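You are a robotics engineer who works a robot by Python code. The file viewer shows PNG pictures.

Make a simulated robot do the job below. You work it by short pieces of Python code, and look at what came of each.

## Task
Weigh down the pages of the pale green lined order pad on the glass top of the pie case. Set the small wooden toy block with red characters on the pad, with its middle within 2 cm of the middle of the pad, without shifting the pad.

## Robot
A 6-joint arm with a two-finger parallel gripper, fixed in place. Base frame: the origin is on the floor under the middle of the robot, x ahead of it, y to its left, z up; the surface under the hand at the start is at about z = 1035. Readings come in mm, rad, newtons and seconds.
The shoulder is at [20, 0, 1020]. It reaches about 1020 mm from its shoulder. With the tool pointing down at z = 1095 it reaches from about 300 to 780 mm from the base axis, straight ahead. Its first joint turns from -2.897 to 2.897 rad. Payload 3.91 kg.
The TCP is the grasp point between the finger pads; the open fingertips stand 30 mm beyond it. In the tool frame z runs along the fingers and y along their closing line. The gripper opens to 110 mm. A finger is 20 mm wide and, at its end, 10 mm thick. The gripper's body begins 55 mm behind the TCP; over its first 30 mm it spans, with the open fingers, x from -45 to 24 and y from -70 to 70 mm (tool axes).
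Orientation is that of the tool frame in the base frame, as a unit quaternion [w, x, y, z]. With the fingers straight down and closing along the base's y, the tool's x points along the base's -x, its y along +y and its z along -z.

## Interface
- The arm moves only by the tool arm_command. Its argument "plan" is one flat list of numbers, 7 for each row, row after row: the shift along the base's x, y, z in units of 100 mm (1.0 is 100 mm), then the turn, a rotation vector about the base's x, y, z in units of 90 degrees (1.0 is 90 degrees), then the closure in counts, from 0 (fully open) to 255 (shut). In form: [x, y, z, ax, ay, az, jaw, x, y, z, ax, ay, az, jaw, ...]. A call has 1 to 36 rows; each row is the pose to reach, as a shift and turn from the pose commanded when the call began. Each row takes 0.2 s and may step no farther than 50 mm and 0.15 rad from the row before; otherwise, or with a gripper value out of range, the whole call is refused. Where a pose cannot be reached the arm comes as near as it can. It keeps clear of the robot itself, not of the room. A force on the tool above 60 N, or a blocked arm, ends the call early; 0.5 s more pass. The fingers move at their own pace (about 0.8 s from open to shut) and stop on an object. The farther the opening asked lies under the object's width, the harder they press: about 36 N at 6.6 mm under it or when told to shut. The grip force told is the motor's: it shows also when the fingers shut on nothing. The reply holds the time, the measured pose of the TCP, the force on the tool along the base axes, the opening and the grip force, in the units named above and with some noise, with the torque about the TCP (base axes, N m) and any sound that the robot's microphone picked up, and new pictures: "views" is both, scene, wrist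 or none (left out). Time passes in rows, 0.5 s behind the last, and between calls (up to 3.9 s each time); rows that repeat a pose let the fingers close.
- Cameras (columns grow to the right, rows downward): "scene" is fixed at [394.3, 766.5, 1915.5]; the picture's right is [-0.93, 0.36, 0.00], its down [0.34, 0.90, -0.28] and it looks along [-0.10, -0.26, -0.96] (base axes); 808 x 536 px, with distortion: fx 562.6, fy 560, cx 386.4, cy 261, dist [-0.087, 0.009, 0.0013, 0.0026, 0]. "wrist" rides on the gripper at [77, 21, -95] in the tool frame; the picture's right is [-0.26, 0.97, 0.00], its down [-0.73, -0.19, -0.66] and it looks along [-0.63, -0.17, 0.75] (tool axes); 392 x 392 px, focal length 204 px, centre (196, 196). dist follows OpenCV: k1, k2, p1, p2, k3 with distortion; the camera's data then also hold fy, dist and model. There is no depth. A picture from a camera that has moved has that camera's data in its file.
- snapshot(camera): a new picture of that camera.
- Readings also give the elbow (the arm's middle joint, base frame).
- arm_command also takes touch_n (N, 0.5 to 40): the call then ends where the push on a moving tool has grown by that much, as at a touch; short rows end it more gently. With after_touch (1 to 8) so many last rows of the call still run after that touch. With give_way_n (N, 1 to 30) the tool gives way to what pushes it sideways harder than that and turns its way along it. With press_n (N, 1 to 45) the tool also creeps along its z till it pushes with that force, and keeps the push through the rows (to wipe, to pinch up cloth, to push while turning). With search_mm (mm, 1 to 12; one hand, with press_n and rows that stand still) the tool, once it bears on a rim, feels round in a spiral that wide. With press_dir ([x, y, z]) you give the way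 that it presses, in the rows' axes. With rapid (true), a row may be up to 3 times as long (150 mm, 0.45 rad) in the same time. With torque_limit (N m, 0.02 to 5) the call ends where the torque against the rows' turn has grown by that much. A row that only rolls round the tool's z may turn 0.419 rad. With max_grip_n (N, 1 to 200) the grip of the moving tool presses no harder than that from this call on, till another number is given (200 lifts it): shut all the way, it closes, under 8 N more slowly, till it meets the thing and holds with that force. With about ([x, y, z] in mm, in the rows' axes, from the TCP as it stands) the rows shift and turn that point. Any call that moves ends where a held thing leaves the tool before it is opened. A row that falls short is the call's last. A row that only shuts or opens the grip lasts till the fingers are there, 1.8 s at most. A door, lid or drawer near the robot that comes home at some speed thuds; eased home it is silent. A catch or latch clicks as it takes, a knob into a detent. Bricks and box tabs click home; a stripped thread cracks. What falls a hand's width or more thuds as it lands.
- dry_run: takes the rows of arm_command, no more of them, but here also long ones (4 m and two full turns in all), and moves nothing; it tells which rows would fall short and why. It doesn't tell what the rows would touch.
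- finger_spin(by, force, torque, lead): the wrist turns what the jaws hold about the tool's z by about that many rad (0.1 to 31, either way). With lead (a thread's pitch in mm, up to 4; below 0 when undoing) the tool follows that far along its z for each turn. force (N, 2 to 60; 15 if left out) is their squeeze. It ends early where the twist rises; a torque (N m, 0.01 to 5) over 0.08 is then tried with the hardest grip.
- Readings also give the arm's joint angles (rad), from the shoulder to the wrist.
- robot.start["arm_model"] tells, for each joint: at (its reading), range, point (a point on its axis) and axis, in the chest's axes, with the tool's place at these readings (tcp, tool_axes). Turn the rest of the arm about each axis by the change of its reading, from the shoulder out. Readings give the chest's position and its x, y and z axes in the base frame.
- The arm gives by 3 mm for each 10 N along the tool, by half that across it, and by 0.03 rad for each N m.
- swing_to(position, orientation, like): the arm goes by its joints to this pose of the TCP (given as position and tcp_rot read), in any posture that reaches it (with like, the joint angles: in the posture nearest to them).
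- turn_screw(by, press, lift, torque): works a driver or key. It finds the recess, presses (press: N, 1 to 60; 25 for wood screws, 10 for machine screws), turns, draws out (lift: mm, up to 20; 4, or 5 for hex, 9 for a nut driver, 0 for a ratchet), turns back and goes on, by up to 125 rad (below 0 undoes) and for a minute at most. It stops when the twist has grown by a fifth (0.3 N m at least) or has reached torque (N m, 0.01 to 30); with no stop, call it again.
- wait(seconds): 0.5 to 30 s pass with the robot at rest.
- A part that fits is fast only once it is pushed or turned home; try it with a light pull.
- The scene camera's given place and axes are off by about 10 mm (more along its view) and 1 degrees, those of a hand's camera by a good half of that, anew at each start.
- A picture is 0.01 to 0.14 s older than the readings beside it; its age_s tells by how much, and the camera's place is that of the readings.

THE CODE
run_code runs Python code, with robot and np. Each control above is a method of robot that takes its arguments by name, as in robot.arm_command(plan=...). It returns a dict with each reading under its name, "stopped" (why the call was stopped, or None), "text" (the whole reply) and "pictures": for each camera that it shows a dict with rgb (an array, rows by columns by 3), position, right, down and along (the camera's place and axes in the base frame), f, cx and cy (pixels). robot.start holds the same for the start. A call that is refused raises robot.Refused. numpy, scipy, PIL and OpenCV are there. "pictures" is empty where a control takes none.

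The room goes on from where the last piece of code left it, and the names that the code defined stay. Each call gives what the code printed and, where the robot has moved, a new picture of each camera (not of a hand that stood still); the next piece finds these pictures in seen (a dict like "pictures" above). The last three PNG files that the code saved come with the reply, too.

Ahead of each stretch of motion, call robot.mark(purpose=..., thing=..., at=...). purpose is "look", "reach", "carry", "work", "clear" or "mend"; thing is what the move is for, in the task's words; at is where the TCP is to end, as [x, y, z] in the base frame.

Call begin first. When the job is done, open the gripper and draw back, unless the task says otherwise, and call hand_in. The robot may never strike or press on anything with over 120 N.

Request:
begin()

```text
The code runs in /workdir/runs/start0.
time: 0.0
position: [97.8, 355.7, 1263.2]
tcp_rot: [0.0, 0.0, 1.0, 0.0]
force: [0.6, 0.3, -0.2]
moment: [-0.01, -0.01, -0.01]
finger_gap: 109.9
grasp_force: 0.0
joint angles: [-1.358, -0.016, 0.0, 1.44, 0.0, 1.717, 1.358]
elbow: [10.6, -36.3, 1438.8]
chest position: [0.8, 0.2, 1020.2]
chest axes: [[1.0, 0.0, 0.0], [0.0, 1.0, 0.0], [0.0, 0.0, 1.0]]
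at 0 s; pictures: scene, wrist
```

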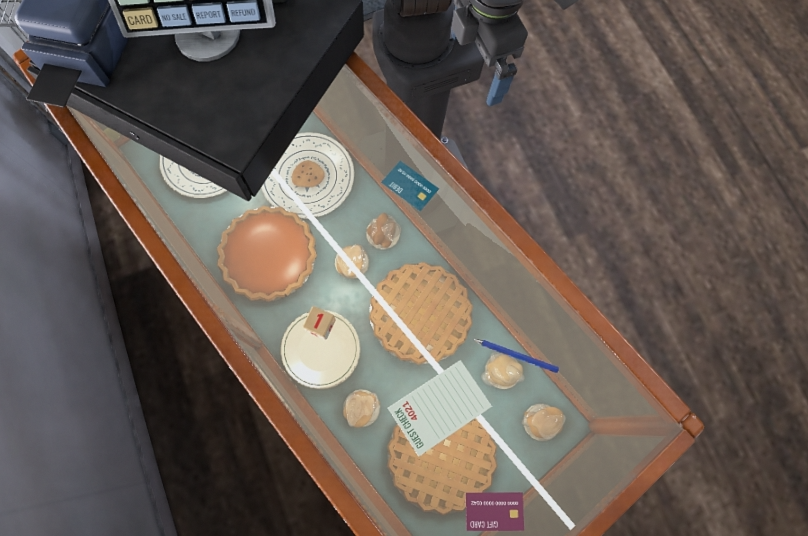

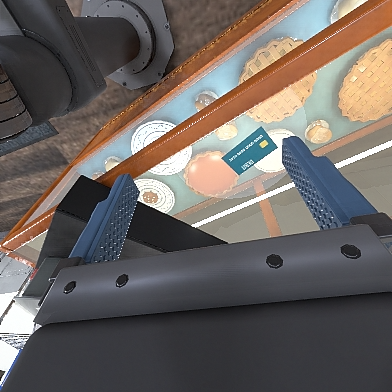

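```python
import cv2, numpy as np
from PIL import Image
S=robot.start
print(S.keys())
for k,v in S['pictures'].items():
    print(k,{a:b for a,b in v.items() if a!='rgb'})
print(S['arm_model'])
sc=S['pictures']['scene']
im=sc['rgb']
Image.fromarray(im).save('sc0.png')
def crop(im,x0,y0,x1,y1,s,name):
    c=cv2.resize(im[y0:y1,x0:x1],None,fx=s,fy=s,interpolation=cv2.INTER_CUBIC)
    Image.fromarray(c).save(name)
crop(im,290,290,350,350,14,'blk.png')
crop(im,375,345,505,465,7,'pad.png')
crop(S['pictures']['wrist']['rgb'],0,0,392,392,2.5,'w.png')
```

```text
dict_keys(['stopped', 'text', 'time', 'position', 'tcp_rot', 'force', 'moment', 'finger_gap', 'grasp_force', 'joint angles', 'elbow', 'chest position', 'chest axes', 'pictures', 'arm_model'])
scene {'position': array([ 394.3,  766.5, 1915.5]), 'right': array([-0.9343,  0.3566,  0.    ]), 'down': array([ 0.3421,  0.8961, -0.2828]), 'along': array([-0.1008, -0.2642, -0.9592]), 'f': 562.6, 'cx': 386.4, 'cy': 261.0, 'fy': 560.0, 'dist': array([-0.087 ,  0.009 ,  0.0013,  0.0026,  0.    ]), 'model': 'radial', 'age_s': 0.039}
wrist {'position': array([  19. ,  376.9, 1356.4]), 'right': array([2.594e-01, 9.658e-01, 1.000e-04]), 'down': array([ 0.7288, -0.1957,  0.6561]), 'along': array([ 0.6337, -0.1701, -0.7546]), 'f': 203.6, 'cx': 196.0, 'cy': 196.0, 'age_s': 0.035}
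{'at': [-1.35856, -0.01484, 0.0, 1.43937, -0.00035, 1.71688, 1.35856], 'range': [[-2.86234, 2.86234], [-1.46608, 2.05949], [0.0, 0.0], [0.03491, 2.6529], [-2.86234, 2.86234], [-2.00713, 2.00713], [-3.00197, 3.00197]], 'point': [[20.0, 0.0, -170.0], [20.0, 0.0, 0.0], [19.6, -1.8, 126.0], [12.4, -35.4, 419.5], [40.0, 92.6, 408.5], [96.6, 355.7, 448.1], [96.6, 355.7, 378.1]], 'axis': [[0.0, 0.0, -1.0], [-0.9776, 0.2106, 0.0], [0.0, 0.0, 0.0], [-0.9776, 0.2106, 0.0], [0.2084, 0.9671, 0.1457], [-0.9776, 0.2106, -0.0003], [0.0003, 0.0001, -1.0]], 'slides': [False, False, False, False, False, False, False], 'tcp': [96.7, 355.7, 243.1], 'tool_axes': [[-1.0, 0.0, -0.0003], [0.0, 1.0, 0.0001], [0.0003, 0.0001, -1.0]]}
at 0 s; pictures: blk.png, pad.png, w.png
```

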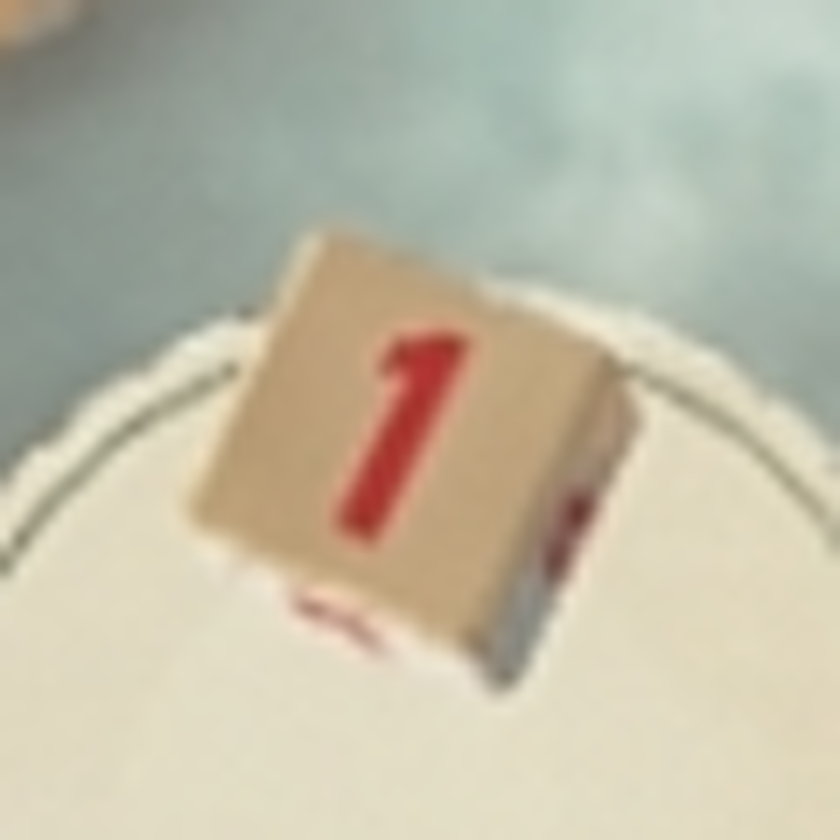

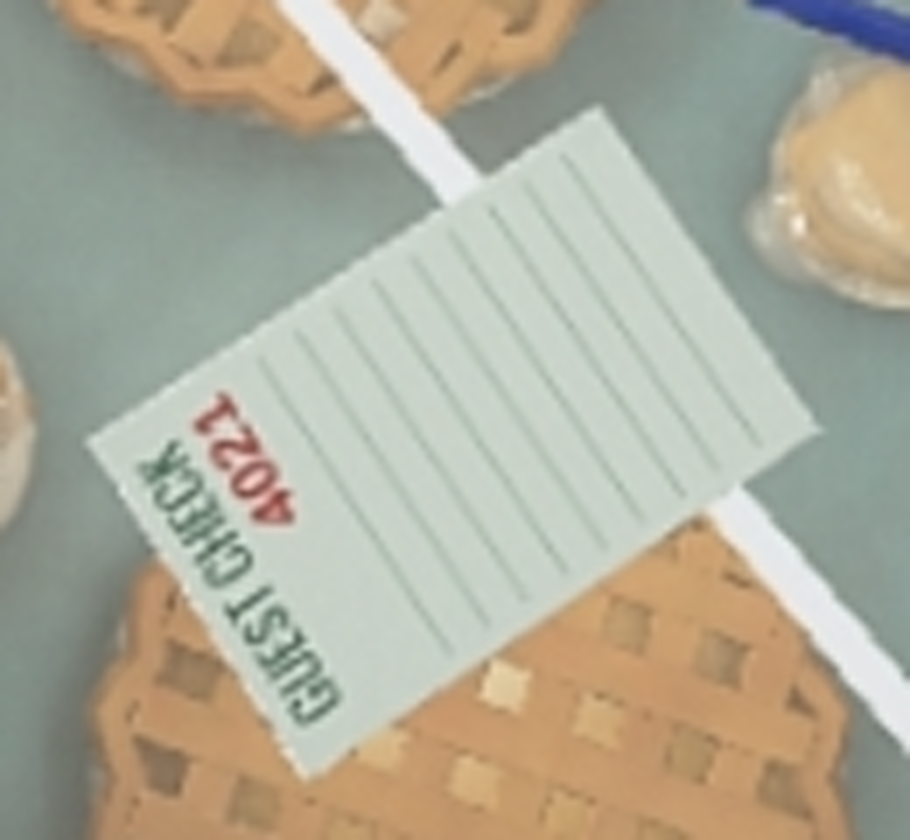

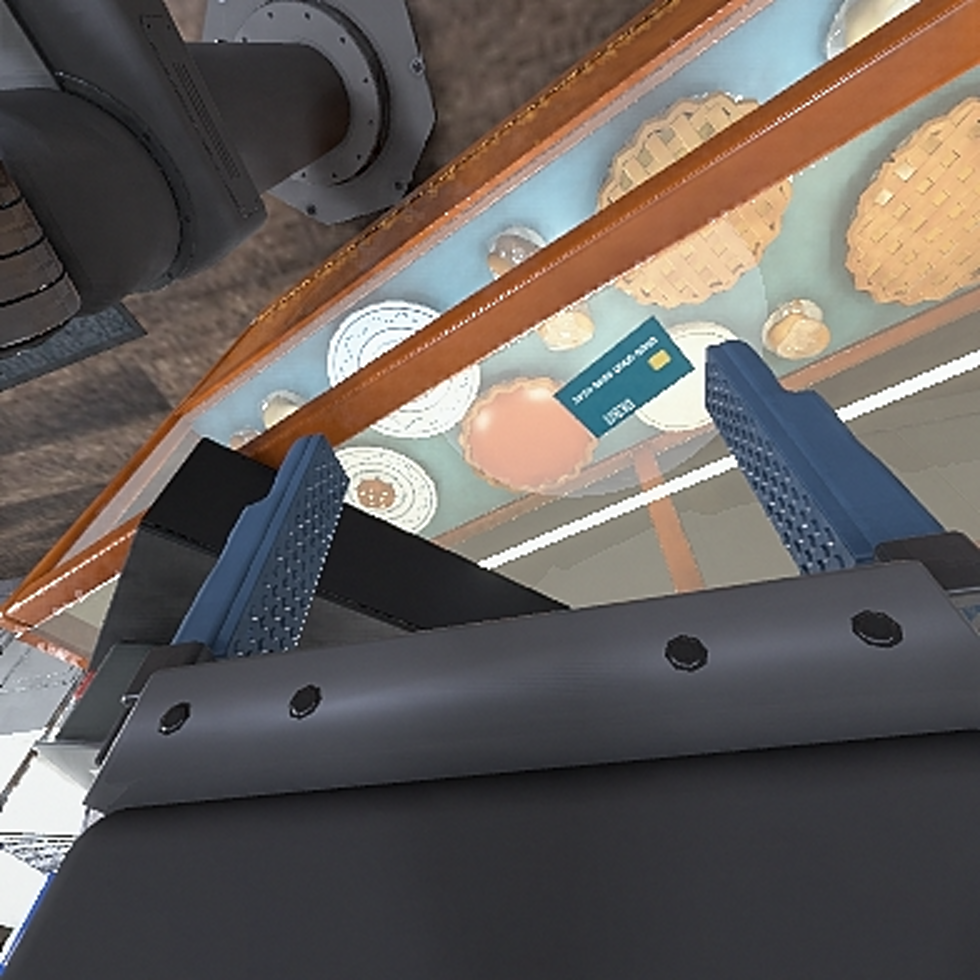

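```python
def ray(c,u,v):
    if 'dist' in c:
        K=np.array([[c['f'],0,c['cx']],[0,c.get('fy',c['f']),c['cy']],[0,0,1]])
        x,y=cv2.undistortPoints(np.array([[[u,v]]],float),K,np.array(c['dist']))[0,0]
    else:
        x,y=(u-c['cx'])/c['f'],(v-c['cy'])/c['f']
    d=x*np.array(c['right'])+y*np.array(c['down'])+np.array(c['along'])
    return np.array(c['position'],float),d/np.linalg.norm(d)
def bp(c,u,v,z):
    o,d=ray(c,u,v); return o+d*(z-o[2])/d[2]
def proj(c,P):
    q=np.array(P,float)-c['position']
    p=np.array([q@c['right'],q@c['down'],q@c['along']])
    K=np.array([[c['f'],0,c['cx']],[0,c.get('fy',c['f']),c['cy']],[0,0,1]])
    return cv2.projectPoints(p[None],np.zeros(3),np.zeros(3),K,np.array(c.get('dist',np.zeros(5))))[0][0,0]
def tri(rs):
    A=np.zeros((3,3));b=np.zeros(3)
    for o,d in rs:
        M=np.eye(3)-np.outer(d,d);A+=M;b+=M@o
    P=np.linalg.solve(A,b)
    return P,[np.linalg.norm(np.cross(P-o,d)) for o,d in rs]
np.set_printoptions(precision=1,suppress=True)
def un(x0,y0,s,pts): return [(x0+(x+.5)/s-.5,y0+(y+.5)/s-.5) for x,y in pts]
padpx=un(375,345,7,[(87,440),(598,105),(823,430),(308,780)])
blkpx=un(290,290,14,[(325,225),(612,350),(470,648),(187,515)])
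for z in (1035,1040):
    P=np.array([bp(sc,*p,z) for p in padpx]);print(P,P.mean(0),np.linalg.norm(P-np.roll(P,1,0),axis=1))
for z in (1065,1070):
    P=np.array([bp(sc,*p,z) for p in blkpx]);print(P,P.mean(0),np.linalg.norm(P-np.roll(P,1,0),axis=1))
    for i in range(4):
        d=P[(i+1)%4]-P[i];print(np.degrees(np.arctan2(d[1],d[0])))
print([bp(sc,*p,1035) for p in un(290,290,14,[(643,415),(507,695)])])
crop(im,370,150,450,220,10,'card.png')
w0=S['pictures']['wrist']
crop(w0['rgb'],210,115,290,185,10,'cardw.png')
crop(im,340,0,600,170,3.5,'hand.png')
```

```text
[[ 384.3  742.3 1035. ]
 [ 252.2  714.8 1035. ]
 [ 233.8  797.9 1035. ]
 [ 365.8  825.7 1035. ]] [ 309.   770.2 1035. ] [ 85.4 135.   85.1 134.9]
[[ 384.4  742.4 1040. ]
 [ 253.   715.1 1040. ]
 [ 234.7  797.7 1040. ]
 [ 366.   825.4 1040. ]] [ 309.5  770.1 1040. ] [ 85.  134.2  84.6 134.2]
[[ 436.9  559.  1065. ]
 [ 411.9  583.5 1065. ]
 [ 437.4  609.2 1065. ]
 [ 461.6  584.4 1065. ]] [ 436.9  584.  1065. ] [35.4 35.  36.1 34.7]
135.55991482710945
45.1910996100703
-45.73624597438771
-134.2376679416839
[[ 436.7  560.3 1070. ]
 [ 411.8  584.6 1070. ]
 [ 437.1  610.1 1070. ]
 [ 461.2  585.4 1070. ]] [ 436.7  585.1 1070. ] [35.2 34.8 35.9 34.5]
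135.55991482710937
45.191099610070225
-45.736245974387735
-134.23766794168398
[array([ 411.7,  585.4, 1035. ]), array([ 436.8,  610.1, 1035. ])]
at 0 s; pictures: card.png, cardw.png, hand.png
```

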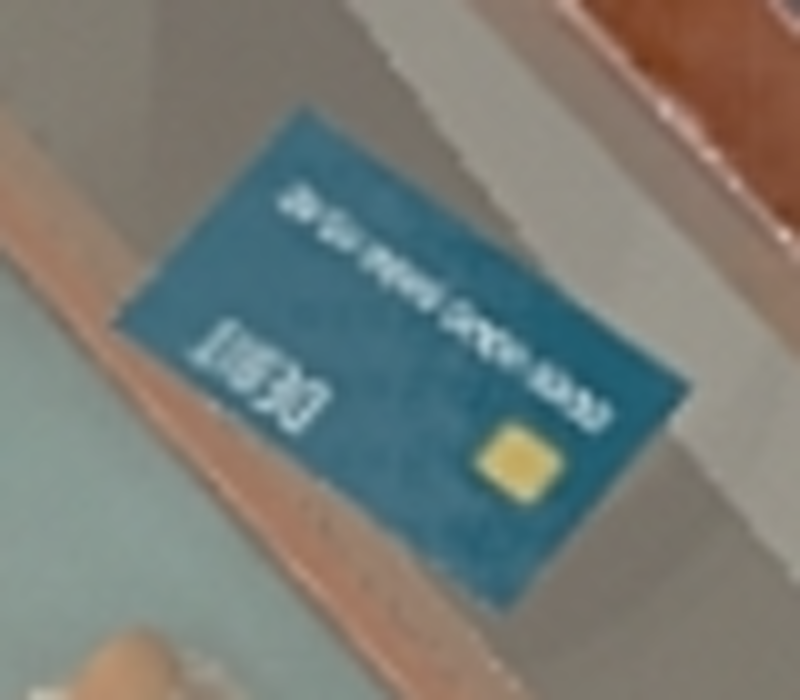

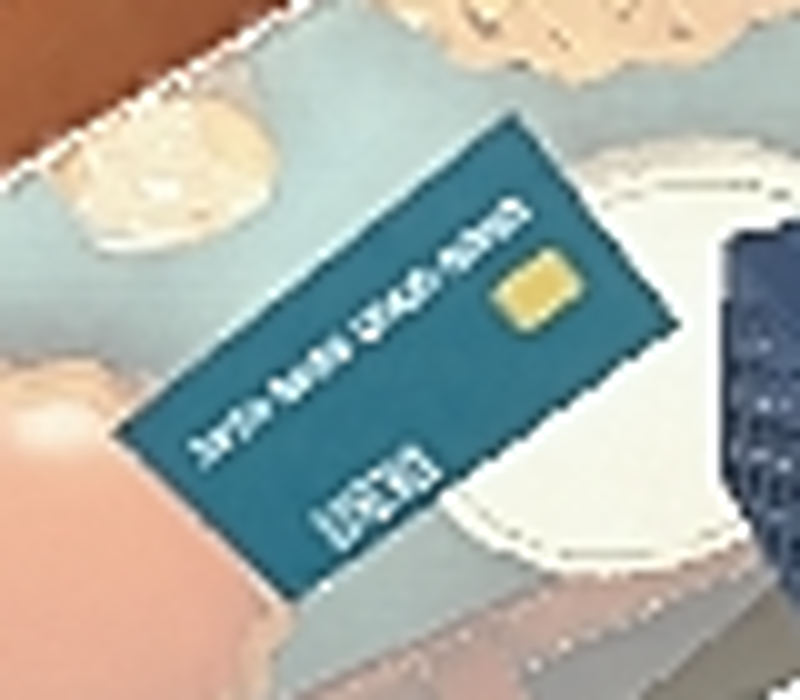

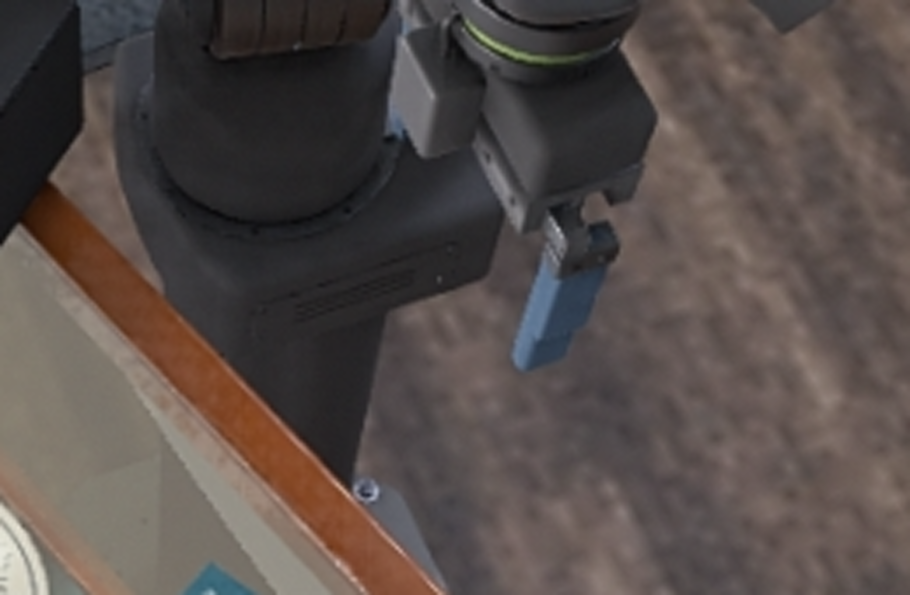

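```python
cs=un(370,150,10,[(305,103),(693,388),(502,612),(110,325)])
cw=un(210,115,10,[(113,433),(515,112),(682,325),(293,604)])
for a,b in zip(cs,cw):
    print(tri([ray(sc,*a),ray(w0,*b)]),bp(sc,*a,1035),bp(w0,*b,1035))
for c,pp in((sc,cs),(w0,cw)):
    P=np.array([bp(c,*p,1035) for p in pp]);print(np.linalg.norm(P-np.roll(P,1,0),axis=1))
print(proj(sc,[97.8,355.7+60,1233]),un(340,0,3.5,[(535,368)]))
# register corners
for z in (1035,1100,1135):
    print(z,bp(sc,250,199,z),bp(sc,364,38,z),bp(sc,275,170,z),bp(sc,248,170,z))
print(np.hypot(309,770),np.hypot(437,584))
```

```text
(array([ 213.4,  367.4, 1038.7]), [np.float64(4.617034796088165), np.float64(4.617034796088219)]) [ 214.4  361.2 1035. ] [ 212.7  371.2 1035. ]
(array([ 171.4,  440.3, 1040.6]), [np.float64(3.97794361253836), np.float64(3.9779436125381444)]) [ 172.4  434.9 1035. ] [ 171.4  444.4 1035. ]
(array([ 216.9,  466.1, 1039.7]), [np.float64(3.6610257523799707), np.float64(3.66102575237983)]) [ 218.   461.4 1035. ] [ 217.2  470.2 1035. ]
(array([ 259.4,  394. , 1037.8]), [np.float64(4.3843054745717085), np.float64(4.38430547457179)]) [ 260.8  388.6 1035. ] [ 258.5  397.8 1035. ]
[53.9 84.9 52.8 84.5]
[53.  84.  52.6 83.4]
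[495.4 102.2] [(492.5, 104.78571428571429)]
1035 [ 479.2  338.  1035. ] [ 184.7   98.  1035. ] [ 422.9  301.5 1035. ] [ 466.9  284.2 1035. ]
1100 [ 473.   369.6 1100. ] [ 200.2  147.3 1100. ] [ 420.8  335.8 1100. ] [ 461.6  319.8 1100. ]
1135 [ 469.6  386.6 1135. ] [ 208.5  173.9 1135. ] [ 419.7  354.3 1135. ] [ 458.7  339.  1135. ]
829.6872904896157 729.4004387166216
at 0 s; pictures: none, as the robot has not moved
```

```python
from scipy.spatial.transform import Rotation as R, Slerp
def Rq(q): return R.from_quat([q[1],q[2],q[3],q[0]])
R0=Rq([0,0,1,0])
def ori(yaw,tilt): return R.from_euler('z',yaw,degrees=True)*R.from_euler('y',-tilt,degrees=True)*R0
print(ori(45,25).as_matrix().round(3).tolist())
n=np.array([np.sin(np.radians(55.9)),-np.cos(np.radians(55.9)),0])
for z in (1135,1200,1250,1300,1350,1400):
    p=bp(sc,276,27,z);print(z,p,(p-[20,0,0])@n)
print('drawer',[(bp(sc,*p,z),(bp(sc,*p,z)-[20,0,0])@n) for p,z in (((250,199),1035),((247,171),1135),((364,38),1035))])
cmdP=np.array(S['position']);cmdR=R0
def row(P,Rr,j,P0=None,Rb=None):
    P0=cmdP if P0 is None else P0;Rb=cmdR if Rb is None else Rb
    return list((np.array(P)-P0)/100)+list((Rr*Rb.inv()).as_rotvec()/(np.pi/2))+[j]
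for tilt in (20,25):
    Rg=ori(45,tilt);zt=Rg.apply([0,0,1])
    Rp=ori(60,tilt);zp=Rp.apply([0,0,1])
    B=np.array([437,588,1052.5]);C=np.array([309,775,1058])
    pl=row(B-110*zt,Rg,90)+row(B-22*zt,Rg,90)+row(B-22*zt+[0,0,50],Rg,90)+row(C-22*zp+[0,0,50],Rp,90)+row(C-22*zp,Rp,90)+row(C-130*zp,Rp,90)
    print(tilt,robot.dry_run(plan=[float(x) for x in pl])['text'])
crop(im,0,0,404,220,2.5,'reg.png')
```

```text
[[-0.641, -0.707, 0.299], [-0.641, 0.707, 0.299], [-0.423, 0.0, -0.906]]
1135 [ 339.3   97.5 1135. ] 209.75591794317725
1200 [ 343.9  153.2 1200. ] 182.3116167750342
1250 [ 347.4  196.  1250. ] 161.20061587646256
1300 [ 350.9  238.9 1300. ] 140.08961497789107
1350 [ 354.4  281.8 1350. ] 118.97861407931948
1400 [ 358.   324.6 1400. ] 97.86761318074788
drawer [(array([ 479.2,  338. , 1035. ]), np.float64(190.79687881742748)), (array([ 460.6,  340.1, 1135. ]), np.float64(174.17608433720753)), (array([ 184.7,   98. , 1035. ]), np.float64(81.49674990800784))]
20 every row is in reach
25 every row is in reach
at 0 s; pictures: scene, wrist, reg.png
```

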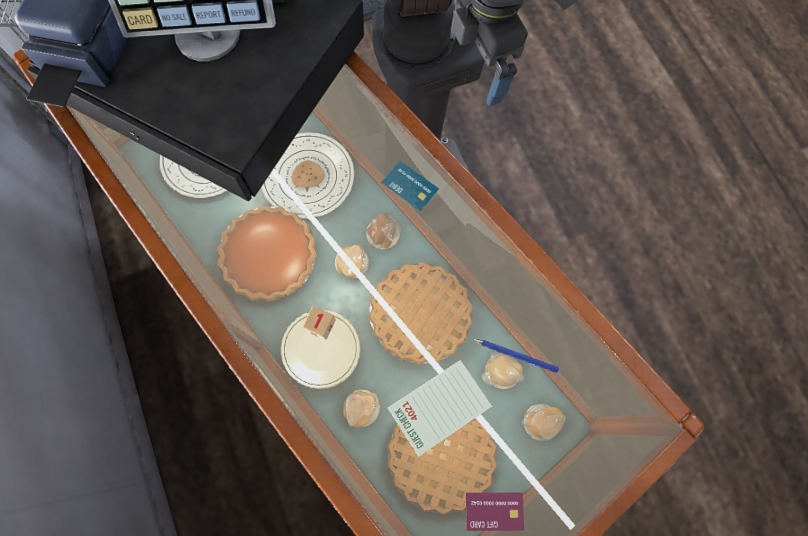

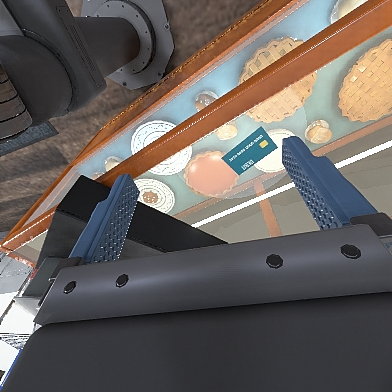

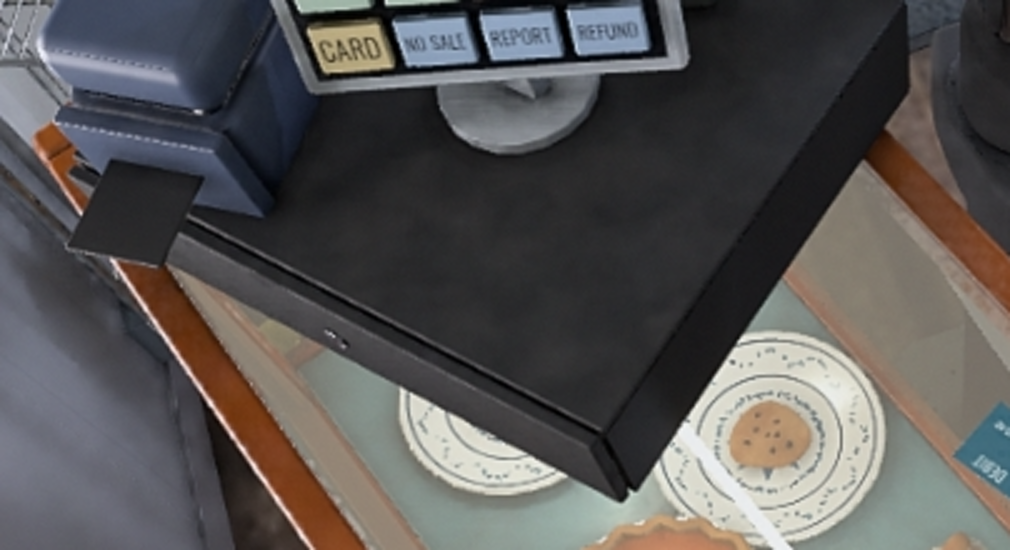

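```python
def wcam(P,Rr):
    Pw=np.array(S['position']);Rw=Rq(S['tcp_rot'])
    c=dict(w0);T=Rr*Rw.inv()
    c['position']=P+T.apply(w0['position']-Pw)
    for k in('right','down','along'):c[k]=T.apply(w0[k])
    return c
B=np.array([437,588,1052.5]);er=np.array([1,1,0])/2**.5;et=np.array([-1,1,0])/2**.5;ez=np.array([0,0,1.])
Rg=ori(45,25)
for r,h in((90,70),(80,60),(100,70),(70,55),(9,20)):
    c=wcam(B-r*er+h*ez,Rg)
    print(r,h,c['position'],[proj(c,B+17.5*(a*er+b*et+cc*ez)).round().tolist() for cc in(1,-1) for a in(1,-1) for b in (1,-1)],proj(c,[309,775,1040]))
```

```text
90 70 [ 280.   461.  1173.7] [[227.0, 188.0], [198.0, 194.0], [224.0, 174.0], [191.0, 181.0], [222.0, 163.0], [195.0, 169.0], [218.0, 146.0], [188.0, 154.0]] [398.8 138.5]
80 60 [ 287.1  468.1 1163.7] [[228.0, 192.0], [197.0, 199.0], [224.0, 178.0], [189.0, 185.0], [223.0, 166.0], [194.0, 172.0], [218.0, 148.0], [186.0, 156.0]] [409.4 139.9]
100 70 [ 272.9  453.9 1173.7] [[228.0, 192.0], [200.0, 197.0], [225.0, 178.0], [193.0, 185.0], [223.0, 167.0], [197.0, 173.0], [219.0, 152.0], [190.0, 159.0]] [393.4 143.8]
70 55 [ 294.2  475.1 1158.7] [[228.0, 193.0], [196.0, 199.0], [224.0, 177.0], [187.0, 185.0], [222.0, 165.0], [192.0, 172.0], [218.0, 146.0], [183.0, 155.0]] [418.7 137.7]
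9 20 [ 337.3  518.3 1123.7] [[228.0, 203.0], [181.0, 212.0], [222.0, 181.0], [163.0, 193.0], [220.0, 162.0], [178.0, 172.0], [213.0, 133.0], [161.0, 146.0]] [510.1 121.4]
at 0 s; pictures: none, as the robot has not moved
```

```python
from math import comb
def bez(pts,t):
    n=len(pts)-1;return sum(comb(n,i)*t**i*(1-t)**(n-i)*np.array(p,float) for i,p in enumerate(pts))
def path(ctrl,R1,j0,j1,n,rot=(0,1)):
    pts=[cmdP]+list(ctrl)
    ts=np.linspace(0,1,400);Q=np.array([bez(pts,t) for t in ts])
    s=np.r_[0,np.cumsum(np.linalg.norm(np.diff(Q,axis=0),axis=1))];s/=s[-1]
    v=np.minimum(1,np.minimum((np.arange(n)+.7)/2.5,(n-np.arange(n)-.4)/3));u=np.cumsum(v)/v.sum()
    sl=Slerp([0,1],R.concatenate([cmdR,R1]));out=[]
    for x in u:
        P=np.array([np.interp(x,s,Q[:,k]) for k in range(3)])
        a=float(np.clip((x-rot[0])/(rot[1]-rot[0]),0,1))
        out.append((P,sl(a),round(j0+(j1-j0)*min(x,1))))
    return out
def go(rows,**kw):
    global cmdP,cmdR
    pl=[float(x) for P,Rr,j in rows for x in row(P,Rr,j)]
    r=robot.arm_command(plan=pl,**kw)
    if r['stopped'] is None: cmdP,cmdR=np.array(rows[-1][0]),rows[-1][1]
    else: cmdP,cmdR=np.array(r['position']),Rq(r['tcp_rot'])
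    print(r['text']);return r
zt=Rg.apply([0,0,1])
pre=B-100*zt
rows=path([[230,430,1255],pre-70*zt,pre],Rg,0,85,13,rot=(0,.95))
Pp=np.array([cmdP]+[r[0] for r in rows]);print(np.linalg.norm(np.diff(Pp,axis=0),axis=1),pre)
robot.mark(purpose='reach',thing='wooden toy block',at=[float(x) for x in pre])
r1=go(rows,views='both')
w1=r1['pictures']['wrist'];s1=r1['pictures']['scene']
crop(w1['rgb'],0,0,392,392,2.5,'w.png')
```

```text
[10.6 25.7 37.8 37.8 37.8 37.8 37.8 37.8 37.8 37.8 32.7 20.1  7.6] [ 407.1  558.1 1143.1]
time: 3.1
position: [405.3, 558.1, 1143.1]
tcp_rot: [0.2, -0.374, 0.901, 0.084]
force: [0.4, -0.9, -0.7]
moment: [-0.03, -0.02, -0.01]
finger_gap: 73.0
grasp_force: 0.0
joint angles: [-0.993, 0.557, 0.0, 1.098, -0.096, 1.059, 0.234]
elbow: [127.9, 165.7, 1391.6]
joints allow a turn about the tool's z of: [2.618, -3.142]
chest position: [0.8, 0.2, 1020.2]
chest axes: [[1.0, 0.0, 0.0], [0.0, 1.0, 0.0], [0.0, 0.0, 1.0]]
at 3 s; pictures: scene, wrist, w.png
```

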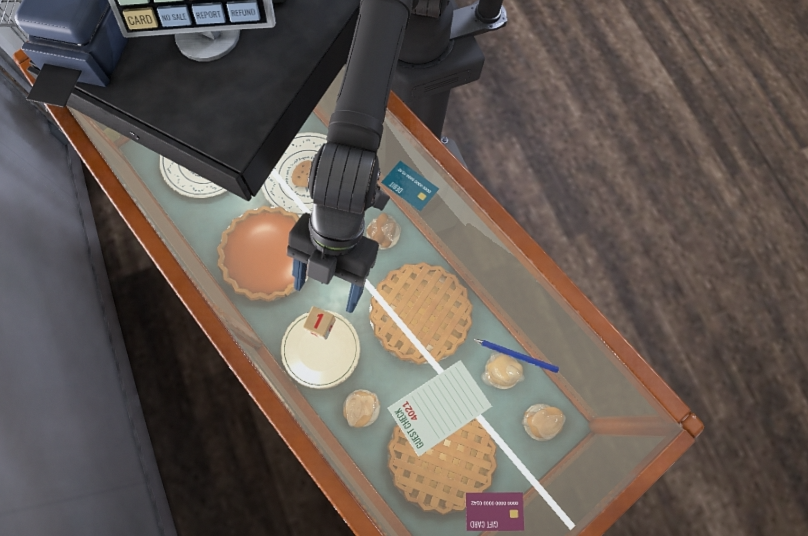

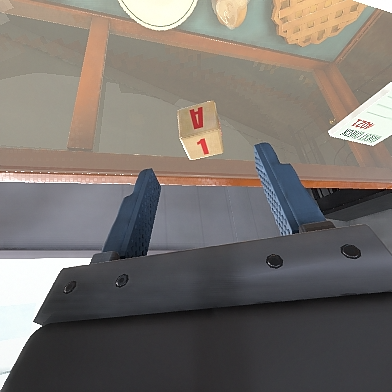

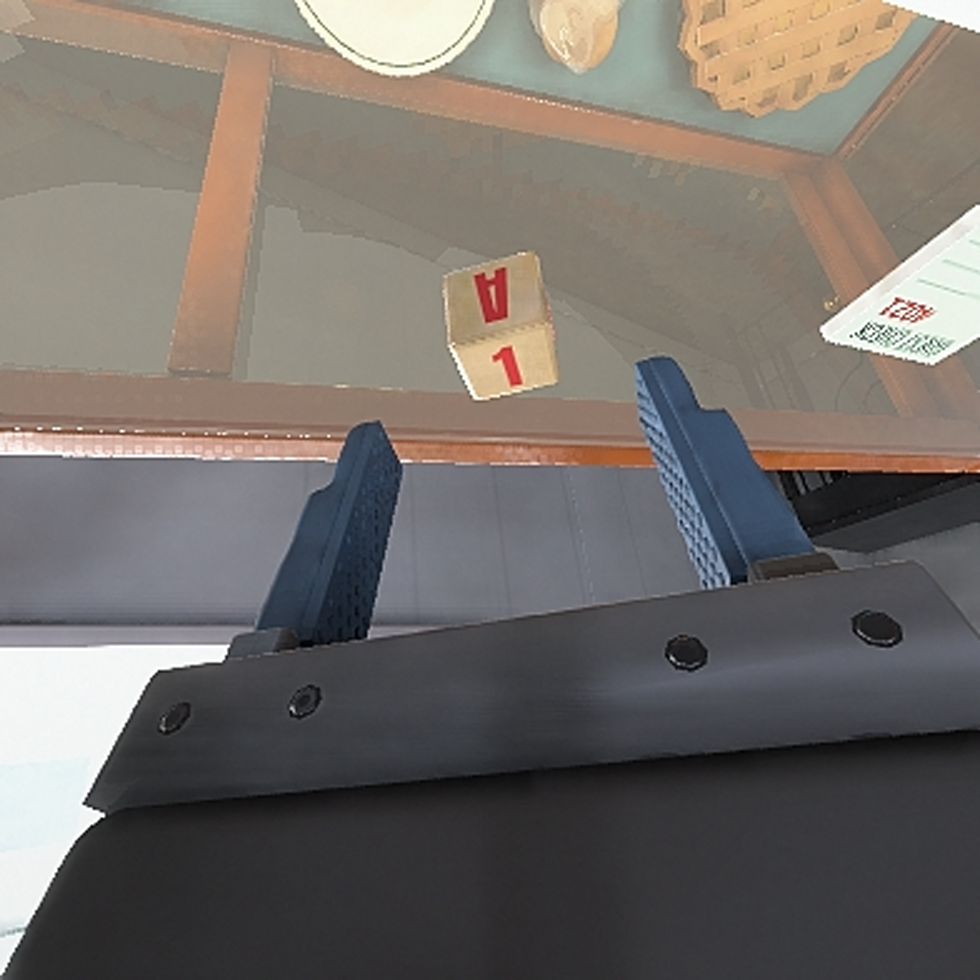

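```python
crop(w1['rgb'],165,90,235,170,12,'a.png')
crop(w1['rgb'],317,70,392,155,11,'b.png')
crop(s1['rgb'],280,240,390,345,9,'c.png')
print({a:b for a,b in w1.items() if a!='rgb'})
P1=np.array(r1['position']);R1=Rq(r1['tcp_rot'])
for sy in(-1,1):
  for sx in (-1,1):
    p=P1+R1.apply([10*sx,36.5*sy,30]);print(sx,sy,proj(w1,p),proj(s1,p))
```

```text
{'position': array([ 311.7,  495. , 1195.4]), 'right': array([-0.5,  0.8,  0.1]), 'down': array([0.4, 0.1, 0.9]), 'along': array([ 0.7,  0.5, -0.4]), 'f': 203.6, 'cx': 196.0, 'cy': 196.0, 'age_s': 0.017}
-1 -1 [152.8 188.6] [299.3 293.1]
1 -1 [141.9 167.8] [305.6 283.5]
-1 1 [246.7 168.3] [344.6 313.2]
1 1 [243.7 143.6] [350.3 303.2]
at 3 s; pictures: a.png, b.png, c.png
```

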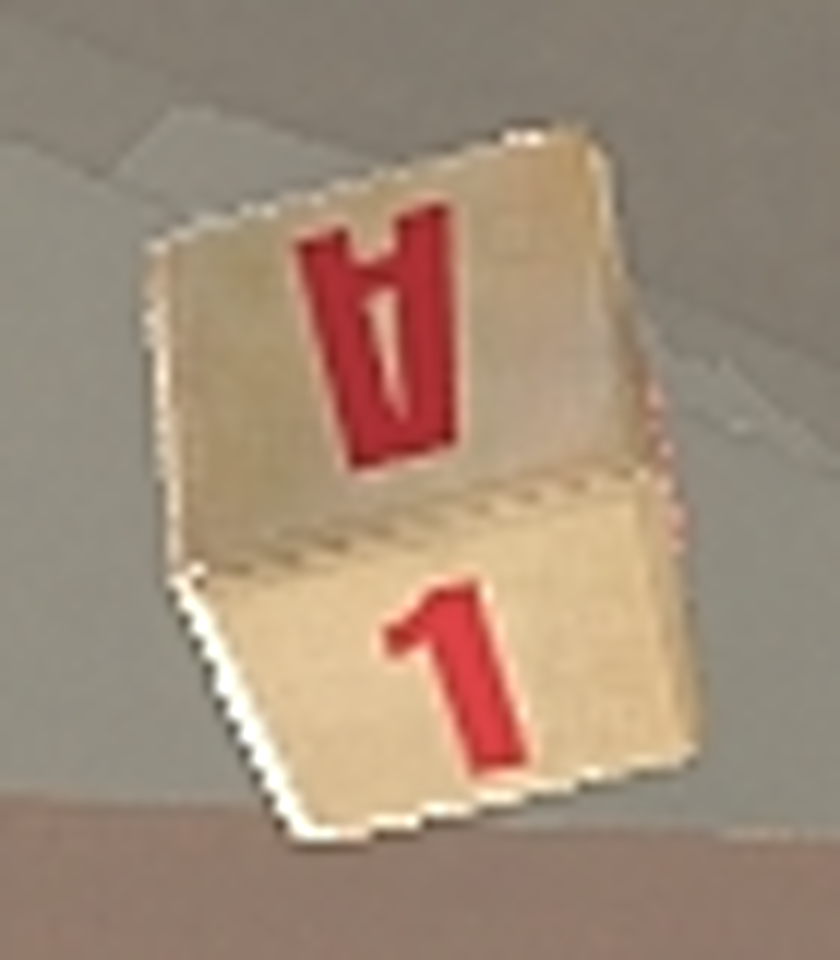

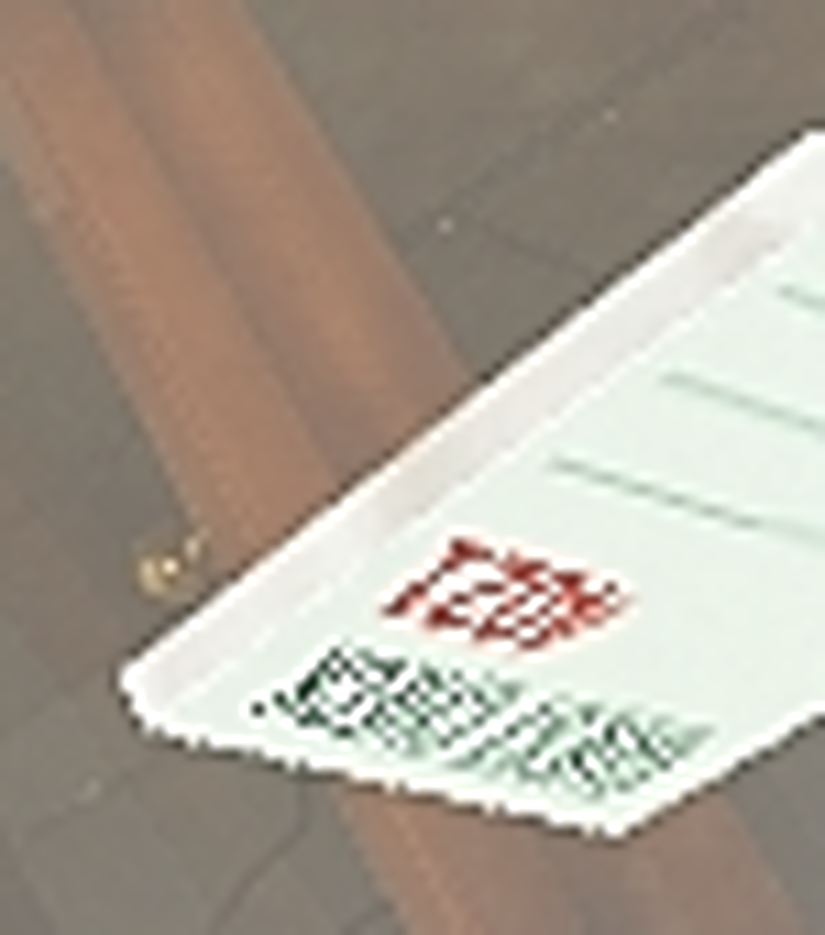

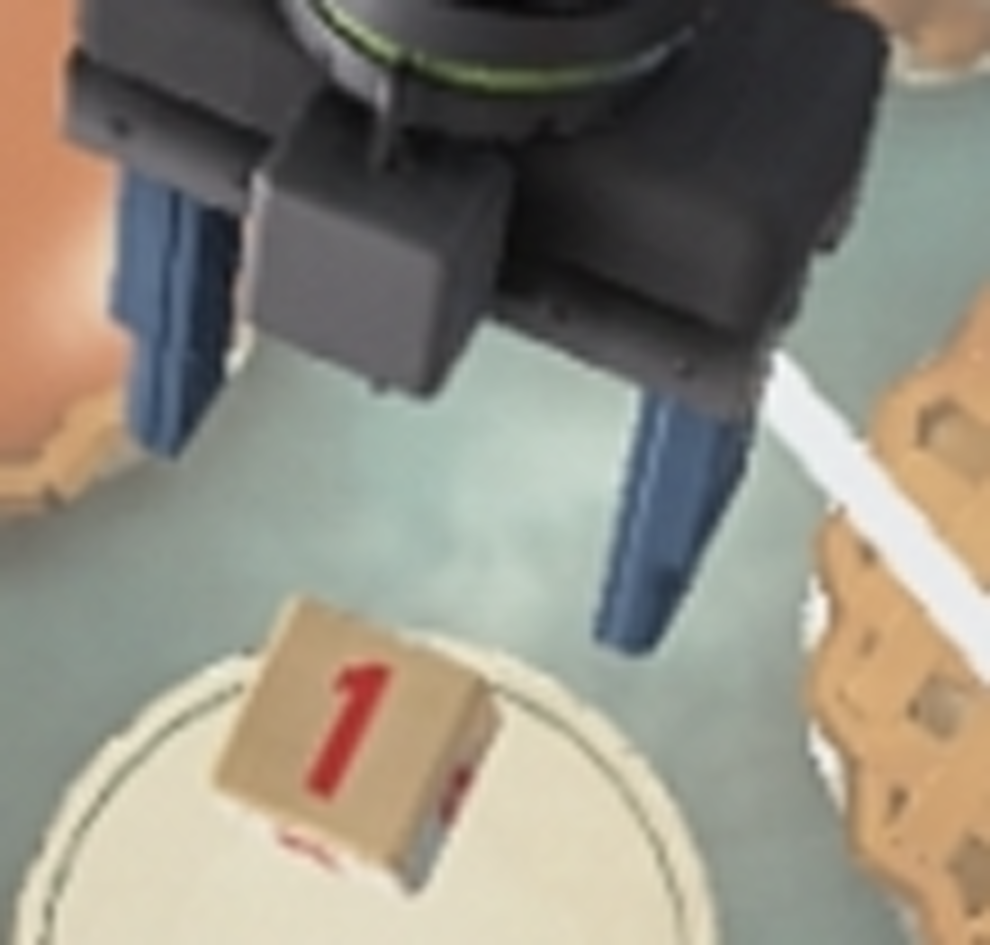

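```python
from scipy.optimize import least_squares
crop(w1['rgb'],130,130,290,210,6,'a.png')
crop(w0['rgb'],100,120,320,215,4.5,'b.png')
def adj(c,dp,dr,Rt=None):
    c=dict(c)
    if Rt is not None: dp=Rt.apply(dp);dr=Rt.apply(dr)
    c['position']=c['position']+dp;T=R.from_rotvec(dr)
    for k in('right','down','along'):c[k]=T.apply(c[k])
    return c
def rect(x,y,yaw,a,b,z):
    e1=np.array([np.cos(yaw),np.sin(yaw),0]);e2=np.array([-np.sin(yaw),np.cos(yaw),0])
    return lambda i,j,h=0: np.array([x,y,z+h])+i*a/2*e1+j*b/2*e2
P0=np.array(S['position']);Rs=Rq(S['tcp_rot'])
bw=un(165,90,12,[(143,245),(590,115),(172,585),(655,478),(297,848),(697,757)])
pw=un(317,70,11,[(118,680),(145,727),(620,836)])
fw1=un(0,0,2.5,[(380,422),(402,463),(637,362),(638,415)])
fw0=un(0,0,2.5,[(325,435),(348,478),(707,347),(706,403)])
fs1=un(280,240,9,[(175,460),(597,638)])
names='sx sy sz sa sb sc wx wy wz wa wb wc zg bx by byaw bs px py pyaw pl pw pt cx cy cyaw cl cw fw'.split()
x0=np.array([0]*12+[1035,437,586,np.pi/4,35,309,772,np.radians(11.8),135,85,8,216,418,np.radians(120),85.6,54,8.5],float)
def cams(x):
    return adj(sc,x[0:3],x[3:6]),adj(w0,x[6:9],x[9:12],Rs),adj(w1,x[6:9],x[9:12],R1)
def res(x):
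    s,a,b=cams(x);zg=x[12];o=[]
    def ob(c,P,p,sg=0.7): o.extend((proj(c,P)-p)/sg)
    bl=rect(x[13],x[14],x[15],x[16],x[16],zg);h=x[16]
    for (i,j),p in zip(((-1,-1),(-1,1),(1,1),(1,-1)),blkpx): ob(s,bl(i,j,h),p)
    for (i,j,k),p in zip(((-1,-1,0),(-1,1,0),(-1,-1,h),(-1,1,h),(1,-1,h),(1,1,h)),bw): ob(b,bl(i,j,k),p)
    pd=rect(*x[17:22],zg);t=x[22]
    for (i,j),p in zip(((1,-1),(-1,-1),(-1,1),(1,1)),padpx): ob(s,pd(i,j,t),p,.5)
    for (i,j,k),p in zip(((1,-1,0),(1,-1,t),(1,1,t)),pw): ob(b,pd(i,j,k),p)
    cd=rect(*x[23:28],zg+.8)
    for (i,j),p,q in zip(((-1,1),(1,1),(1,-1),(-1,-1)),cs,cw): ob(s,cd(i,j),p,.5);ob(a,cd(i,j),q,.5)
    for (i,j),p,q in zip(((1,-1),(-1,-1),(1,1),(-1,1)),fw1,fw0):
        ob(b,P1+R1.apply([x[28]*i,36.5*j,30]),p,1.2);ob(a,P0+Rs.apply([x[28]*i,55*j,30]),q,1.2)
    for j,p in zip((-1,1),fs1): ob(s,P1+R1.apply([-x[28],36.5*j,30]),p,1.)
    o.extend(x[0:3]/8);o.extend(x[3:6]/.012);o.extend(x[6:9]/4);o.extend(x[9:12]/.008)
    o.extend([(zg-1035)/5,(x[26]-85.6)/.7,(x[27]-54)/.7])
    return np.array(o)
f=least_squares(res,x0,x_scale='jac');x=f.x;sd=np.sqrt(np.diag(np.linalg.inv(f.jac.T@f.jac)))
for a,b,c in zip(names,x,sd):print(a,round(b,3),round(c,3))
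print(f.fun,f.cost)
```

```text
sx 3.416 5.802
sy 4.189 5.411
sz 9.225 4.334
sa 0.001 0.007
sb 0.002 0.007
sc -0.007 0.003
wx 2.686 0.821
wy -6.332 0.726
wz -1.673 0.884
wa -0.0 0.004
wb -0.007 0.005
wc -0.005 0.004
zg 1037.229 1.235
bx 437.849 0.89
by 589.1 0.728
byaw 0.775 0.012
bs 35.908 0.395
px 311.002 0.769
py 776.08 1.508
pyaw 0.203 0.005
pl 134.953 1.086
pw 85.36 0.862
pt 7.426 1.133
cx 214.62 1.157
cy 415.549 0.869
cyaw 2.093 0.007
cl 84.961 0.49
cw 53.698 0.492
fw 8.561 0.353
[-0.1 -0.1  0.4  0.6  0.3  0.3 -0.8  0.1 -0.  -1.1 -1.1  0.5  0.7  0.4
 -0.2 -0.6 -0.1 -0.1  0.5 -0.   0.5  0.   0.1 -0.6 -0.4  0.1 -0.3  0.5
  0.2 -0.2 -0.   0.4 -0.2 -0.3  0.   0.4 -0.5  0.4  0.2 -0.5  0.2 -0.4
 -0.1 -0.1  1.1  0.2  0.2 -0.2 -0.5  0.8  0.  -0.7  0.3  0.4 -0.2  0.4
  0.8  0.2 -1.6 -0.   0.4  0.4 -0.5 -0.3  0.4 -0.1  0.9 -0.1 -1.1 -0.4
  0.4  0.5  1.2  0.1  0.1 -0.6  0.7 -1.6 -0.4 -0.  -0.9 -0.6  0.4 -0.9
 -0.4] 12.51173790595746
at 3 s; pictures: a.png, b.png
```

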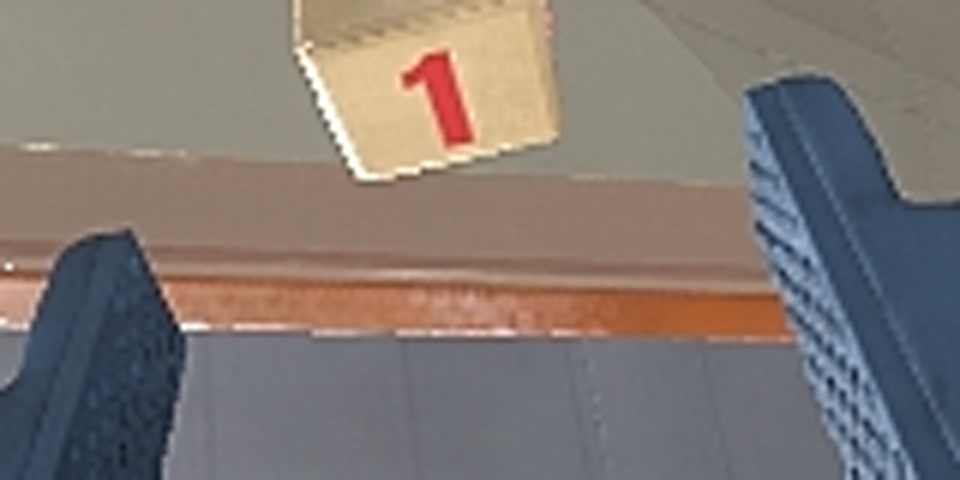

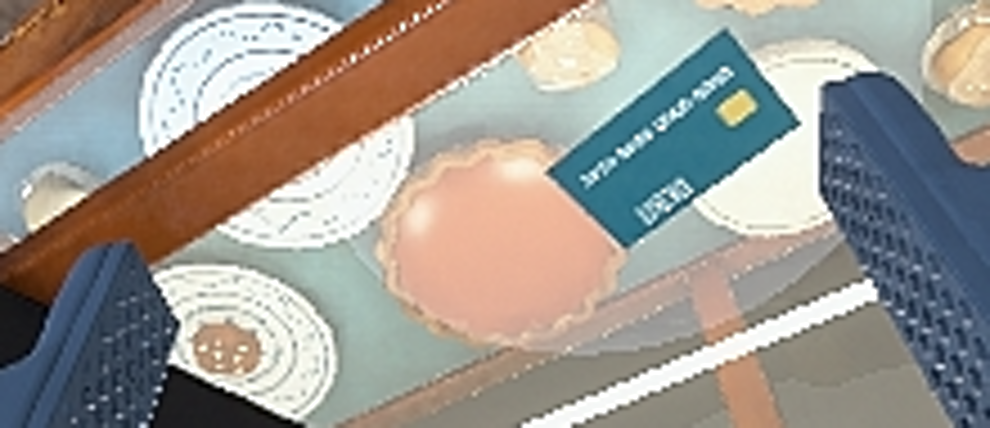

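```python
zg=x[12];B=np.array([x[13],x[14],zg+x[16]/2])
Rg=ori(44.5,25);zt=Rg.apply([0,0,1])
G=B-22*zt+[1,0,0]
robot.mark(purpose='reach',thing='wooden toy block',at=[float(v) for v in G])
rows=path([G-40*zt,G],Rg,85,115,6)
rows+=[(G,Rg,115),(G,Rg,255)]
r2=go(rows,views='both',max_grip_n=20)
w2=r2['pictures']['wrist'];s2=r2['pictures']['scene']
crop(w2['rgb'],120,100,280,260,6,'a.png')
crop(s2['rgb'],265,260,375,365,8,'c.png')
```

```text
time: 6.5
position: [431.1, 583.8, 1074.6]
tcp_rot: [0.2, -0.371, 0.903, 0.083]
force: [0.0, -0.4, -0.4]
mean force: [-0.17, 0.05, -0.11]
moment: [-0.04, 0.01, -0.03]
finger_gap: 37.4
grasp_force: 17.7
joint angles: [-0.981, 0.682, 0.0, 1.077, -0.101, 0.958, 0.243]
elbow: [152.4, 198.0, 1366.2]
joints allow a turn about the tool's z of: [2.618, -3.142]
chest position: [0.8, 0.2, 1020.2]
chest axes: [[1.0, 0.0, 0.0], [0.0, 1.0, 0.0], [0.0, 0.0, 1.0]]
at 6 s; pictures: scene, wrist, a.png, c.png
```

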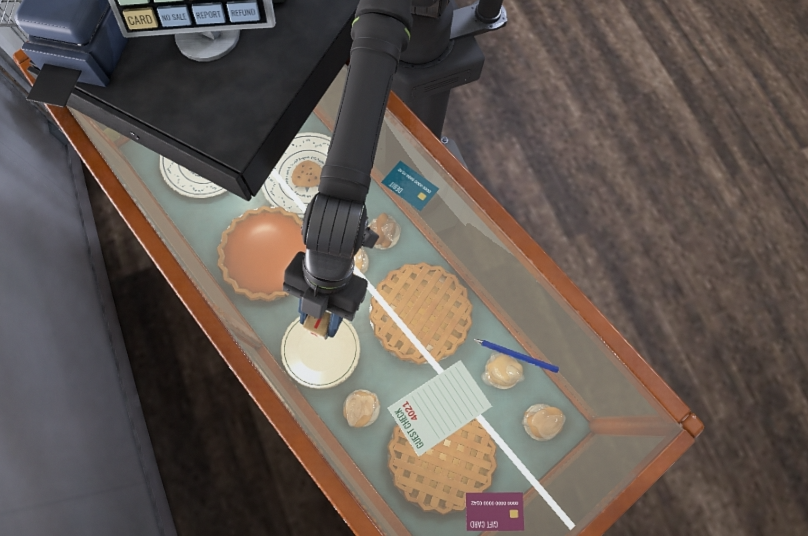

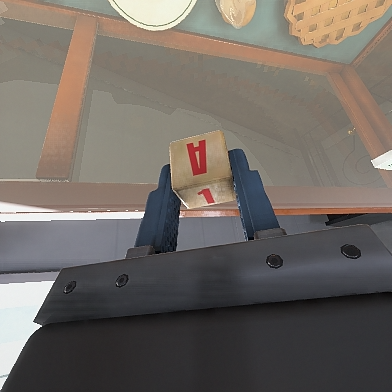

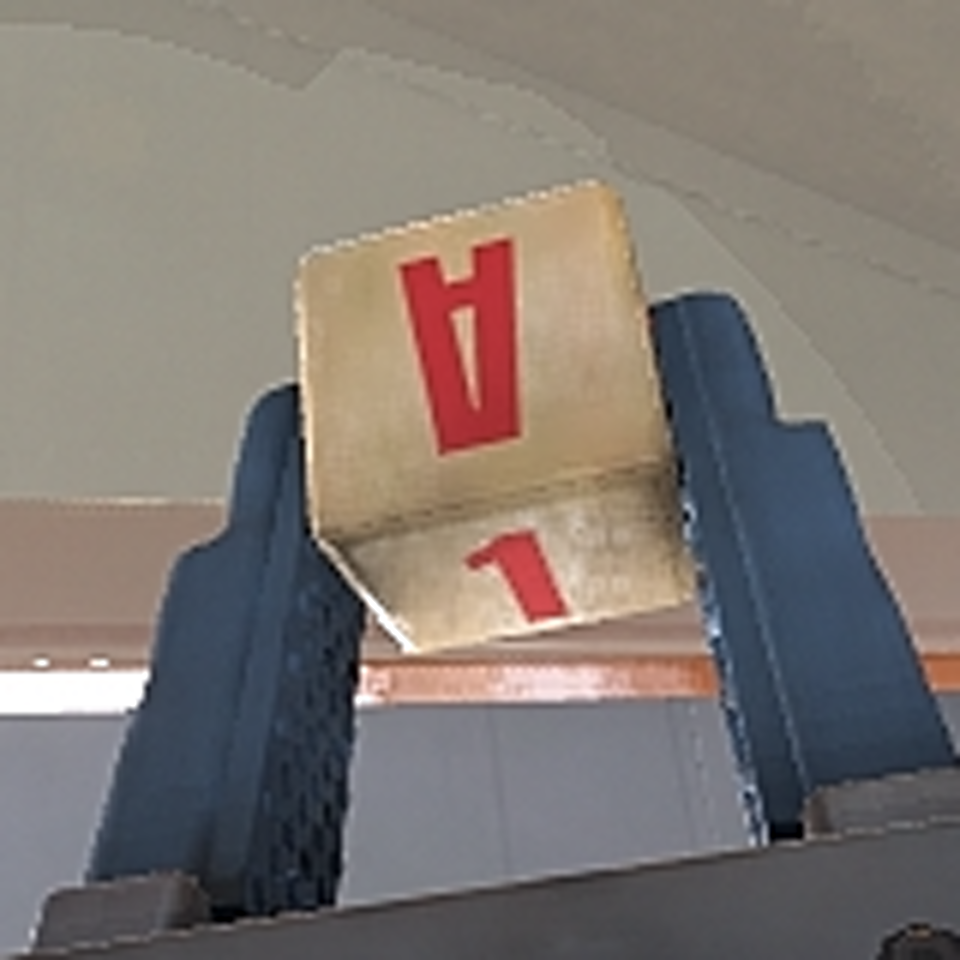

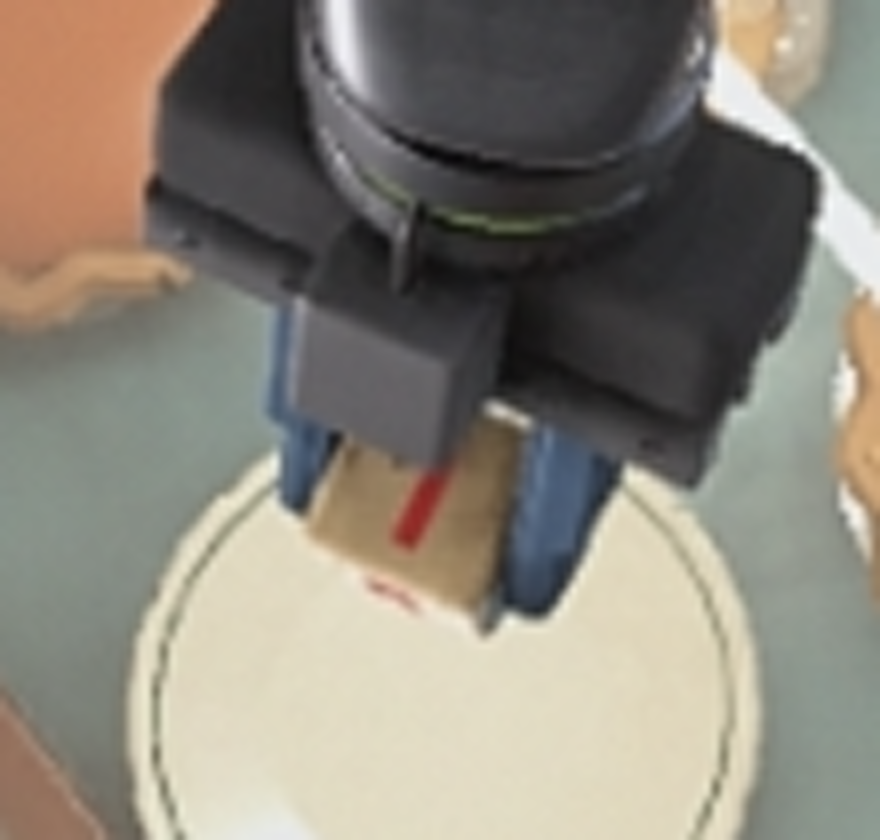

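```python
off=Rg.inv().apply(B-G)   # block middle in the commanded tool frame
Rp=ori(65,25)
C=np.array([x[17],x[18],zg+x[22]+x[16]/2])
Gp=C-Rp.apply(off);Gp[2]=G[2]+x[22]
print(off,Gp)
H=Gp+[0,0,11]
robot.mark(purpose='carry',thing='wooden toy block',at=[float(v) for v in Gp])
rows=path([G+[0,0,85],H+[0,0,60],H],Rp,255,255,11,rot=(.1,.9))
print(np.array([r[0] for r in rows]))
r3=go(rows,views='both')
w3=r3['pictures']['wrist'];s3=r3['pictures']['scene']
crop(w3['rgb'],0,0,392,392,2.5,'a.png')
crop(s3['rgb'],375,345,505,465,7,'c.png')
```

```text
[ 0.6  0.7 21.7] [ 308.   768.  1082.5]
[[ 431.7  583.3 1083.9]
 [ 426.7  590.8 1103.2]
 [ 412.8  611.6 1122.3]
 [ 396.2  636.3 1132.8]
 [ 378.8  662.3 1137.8]
 [ 361.2  688.6 1138.6]
 [ 343.7  714.7 1135.5]
 [ 326.7  740.1 1127.4]
 [ 313.5  759.8 1113.8]
 [ 308.5  767.3 1099.8]
 [ 308.   768.  1093.5]]
time: 9.1
position: [307.1, 768.0, 1093.2]
tcp_rot: [0.184, -0.523, 0.824, 0.115]
force: [0.0, -0.2, -0.3]
moment: [-0.05, 0.0, -0.02]
finger_gap: 37.4
grasp_force: 17.7
joint angles: [-1.223, 0.979, 0.0, 0.52, -0.044, 1.208, 0.098]
elbow: [132.7, 312.1, 1275.7]
joints allow a turn about the tool's z of: [2.793, -2.967]
chest position: [0.8, 0.2, 1020.2]
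chest axes: [[1.0, 0.0, 0.0], [0.0, 1.0, 0.0], [0.0, 0.0, 1.0]]
at 9 s; pictures: scene, wrist, a.png, c.png
```

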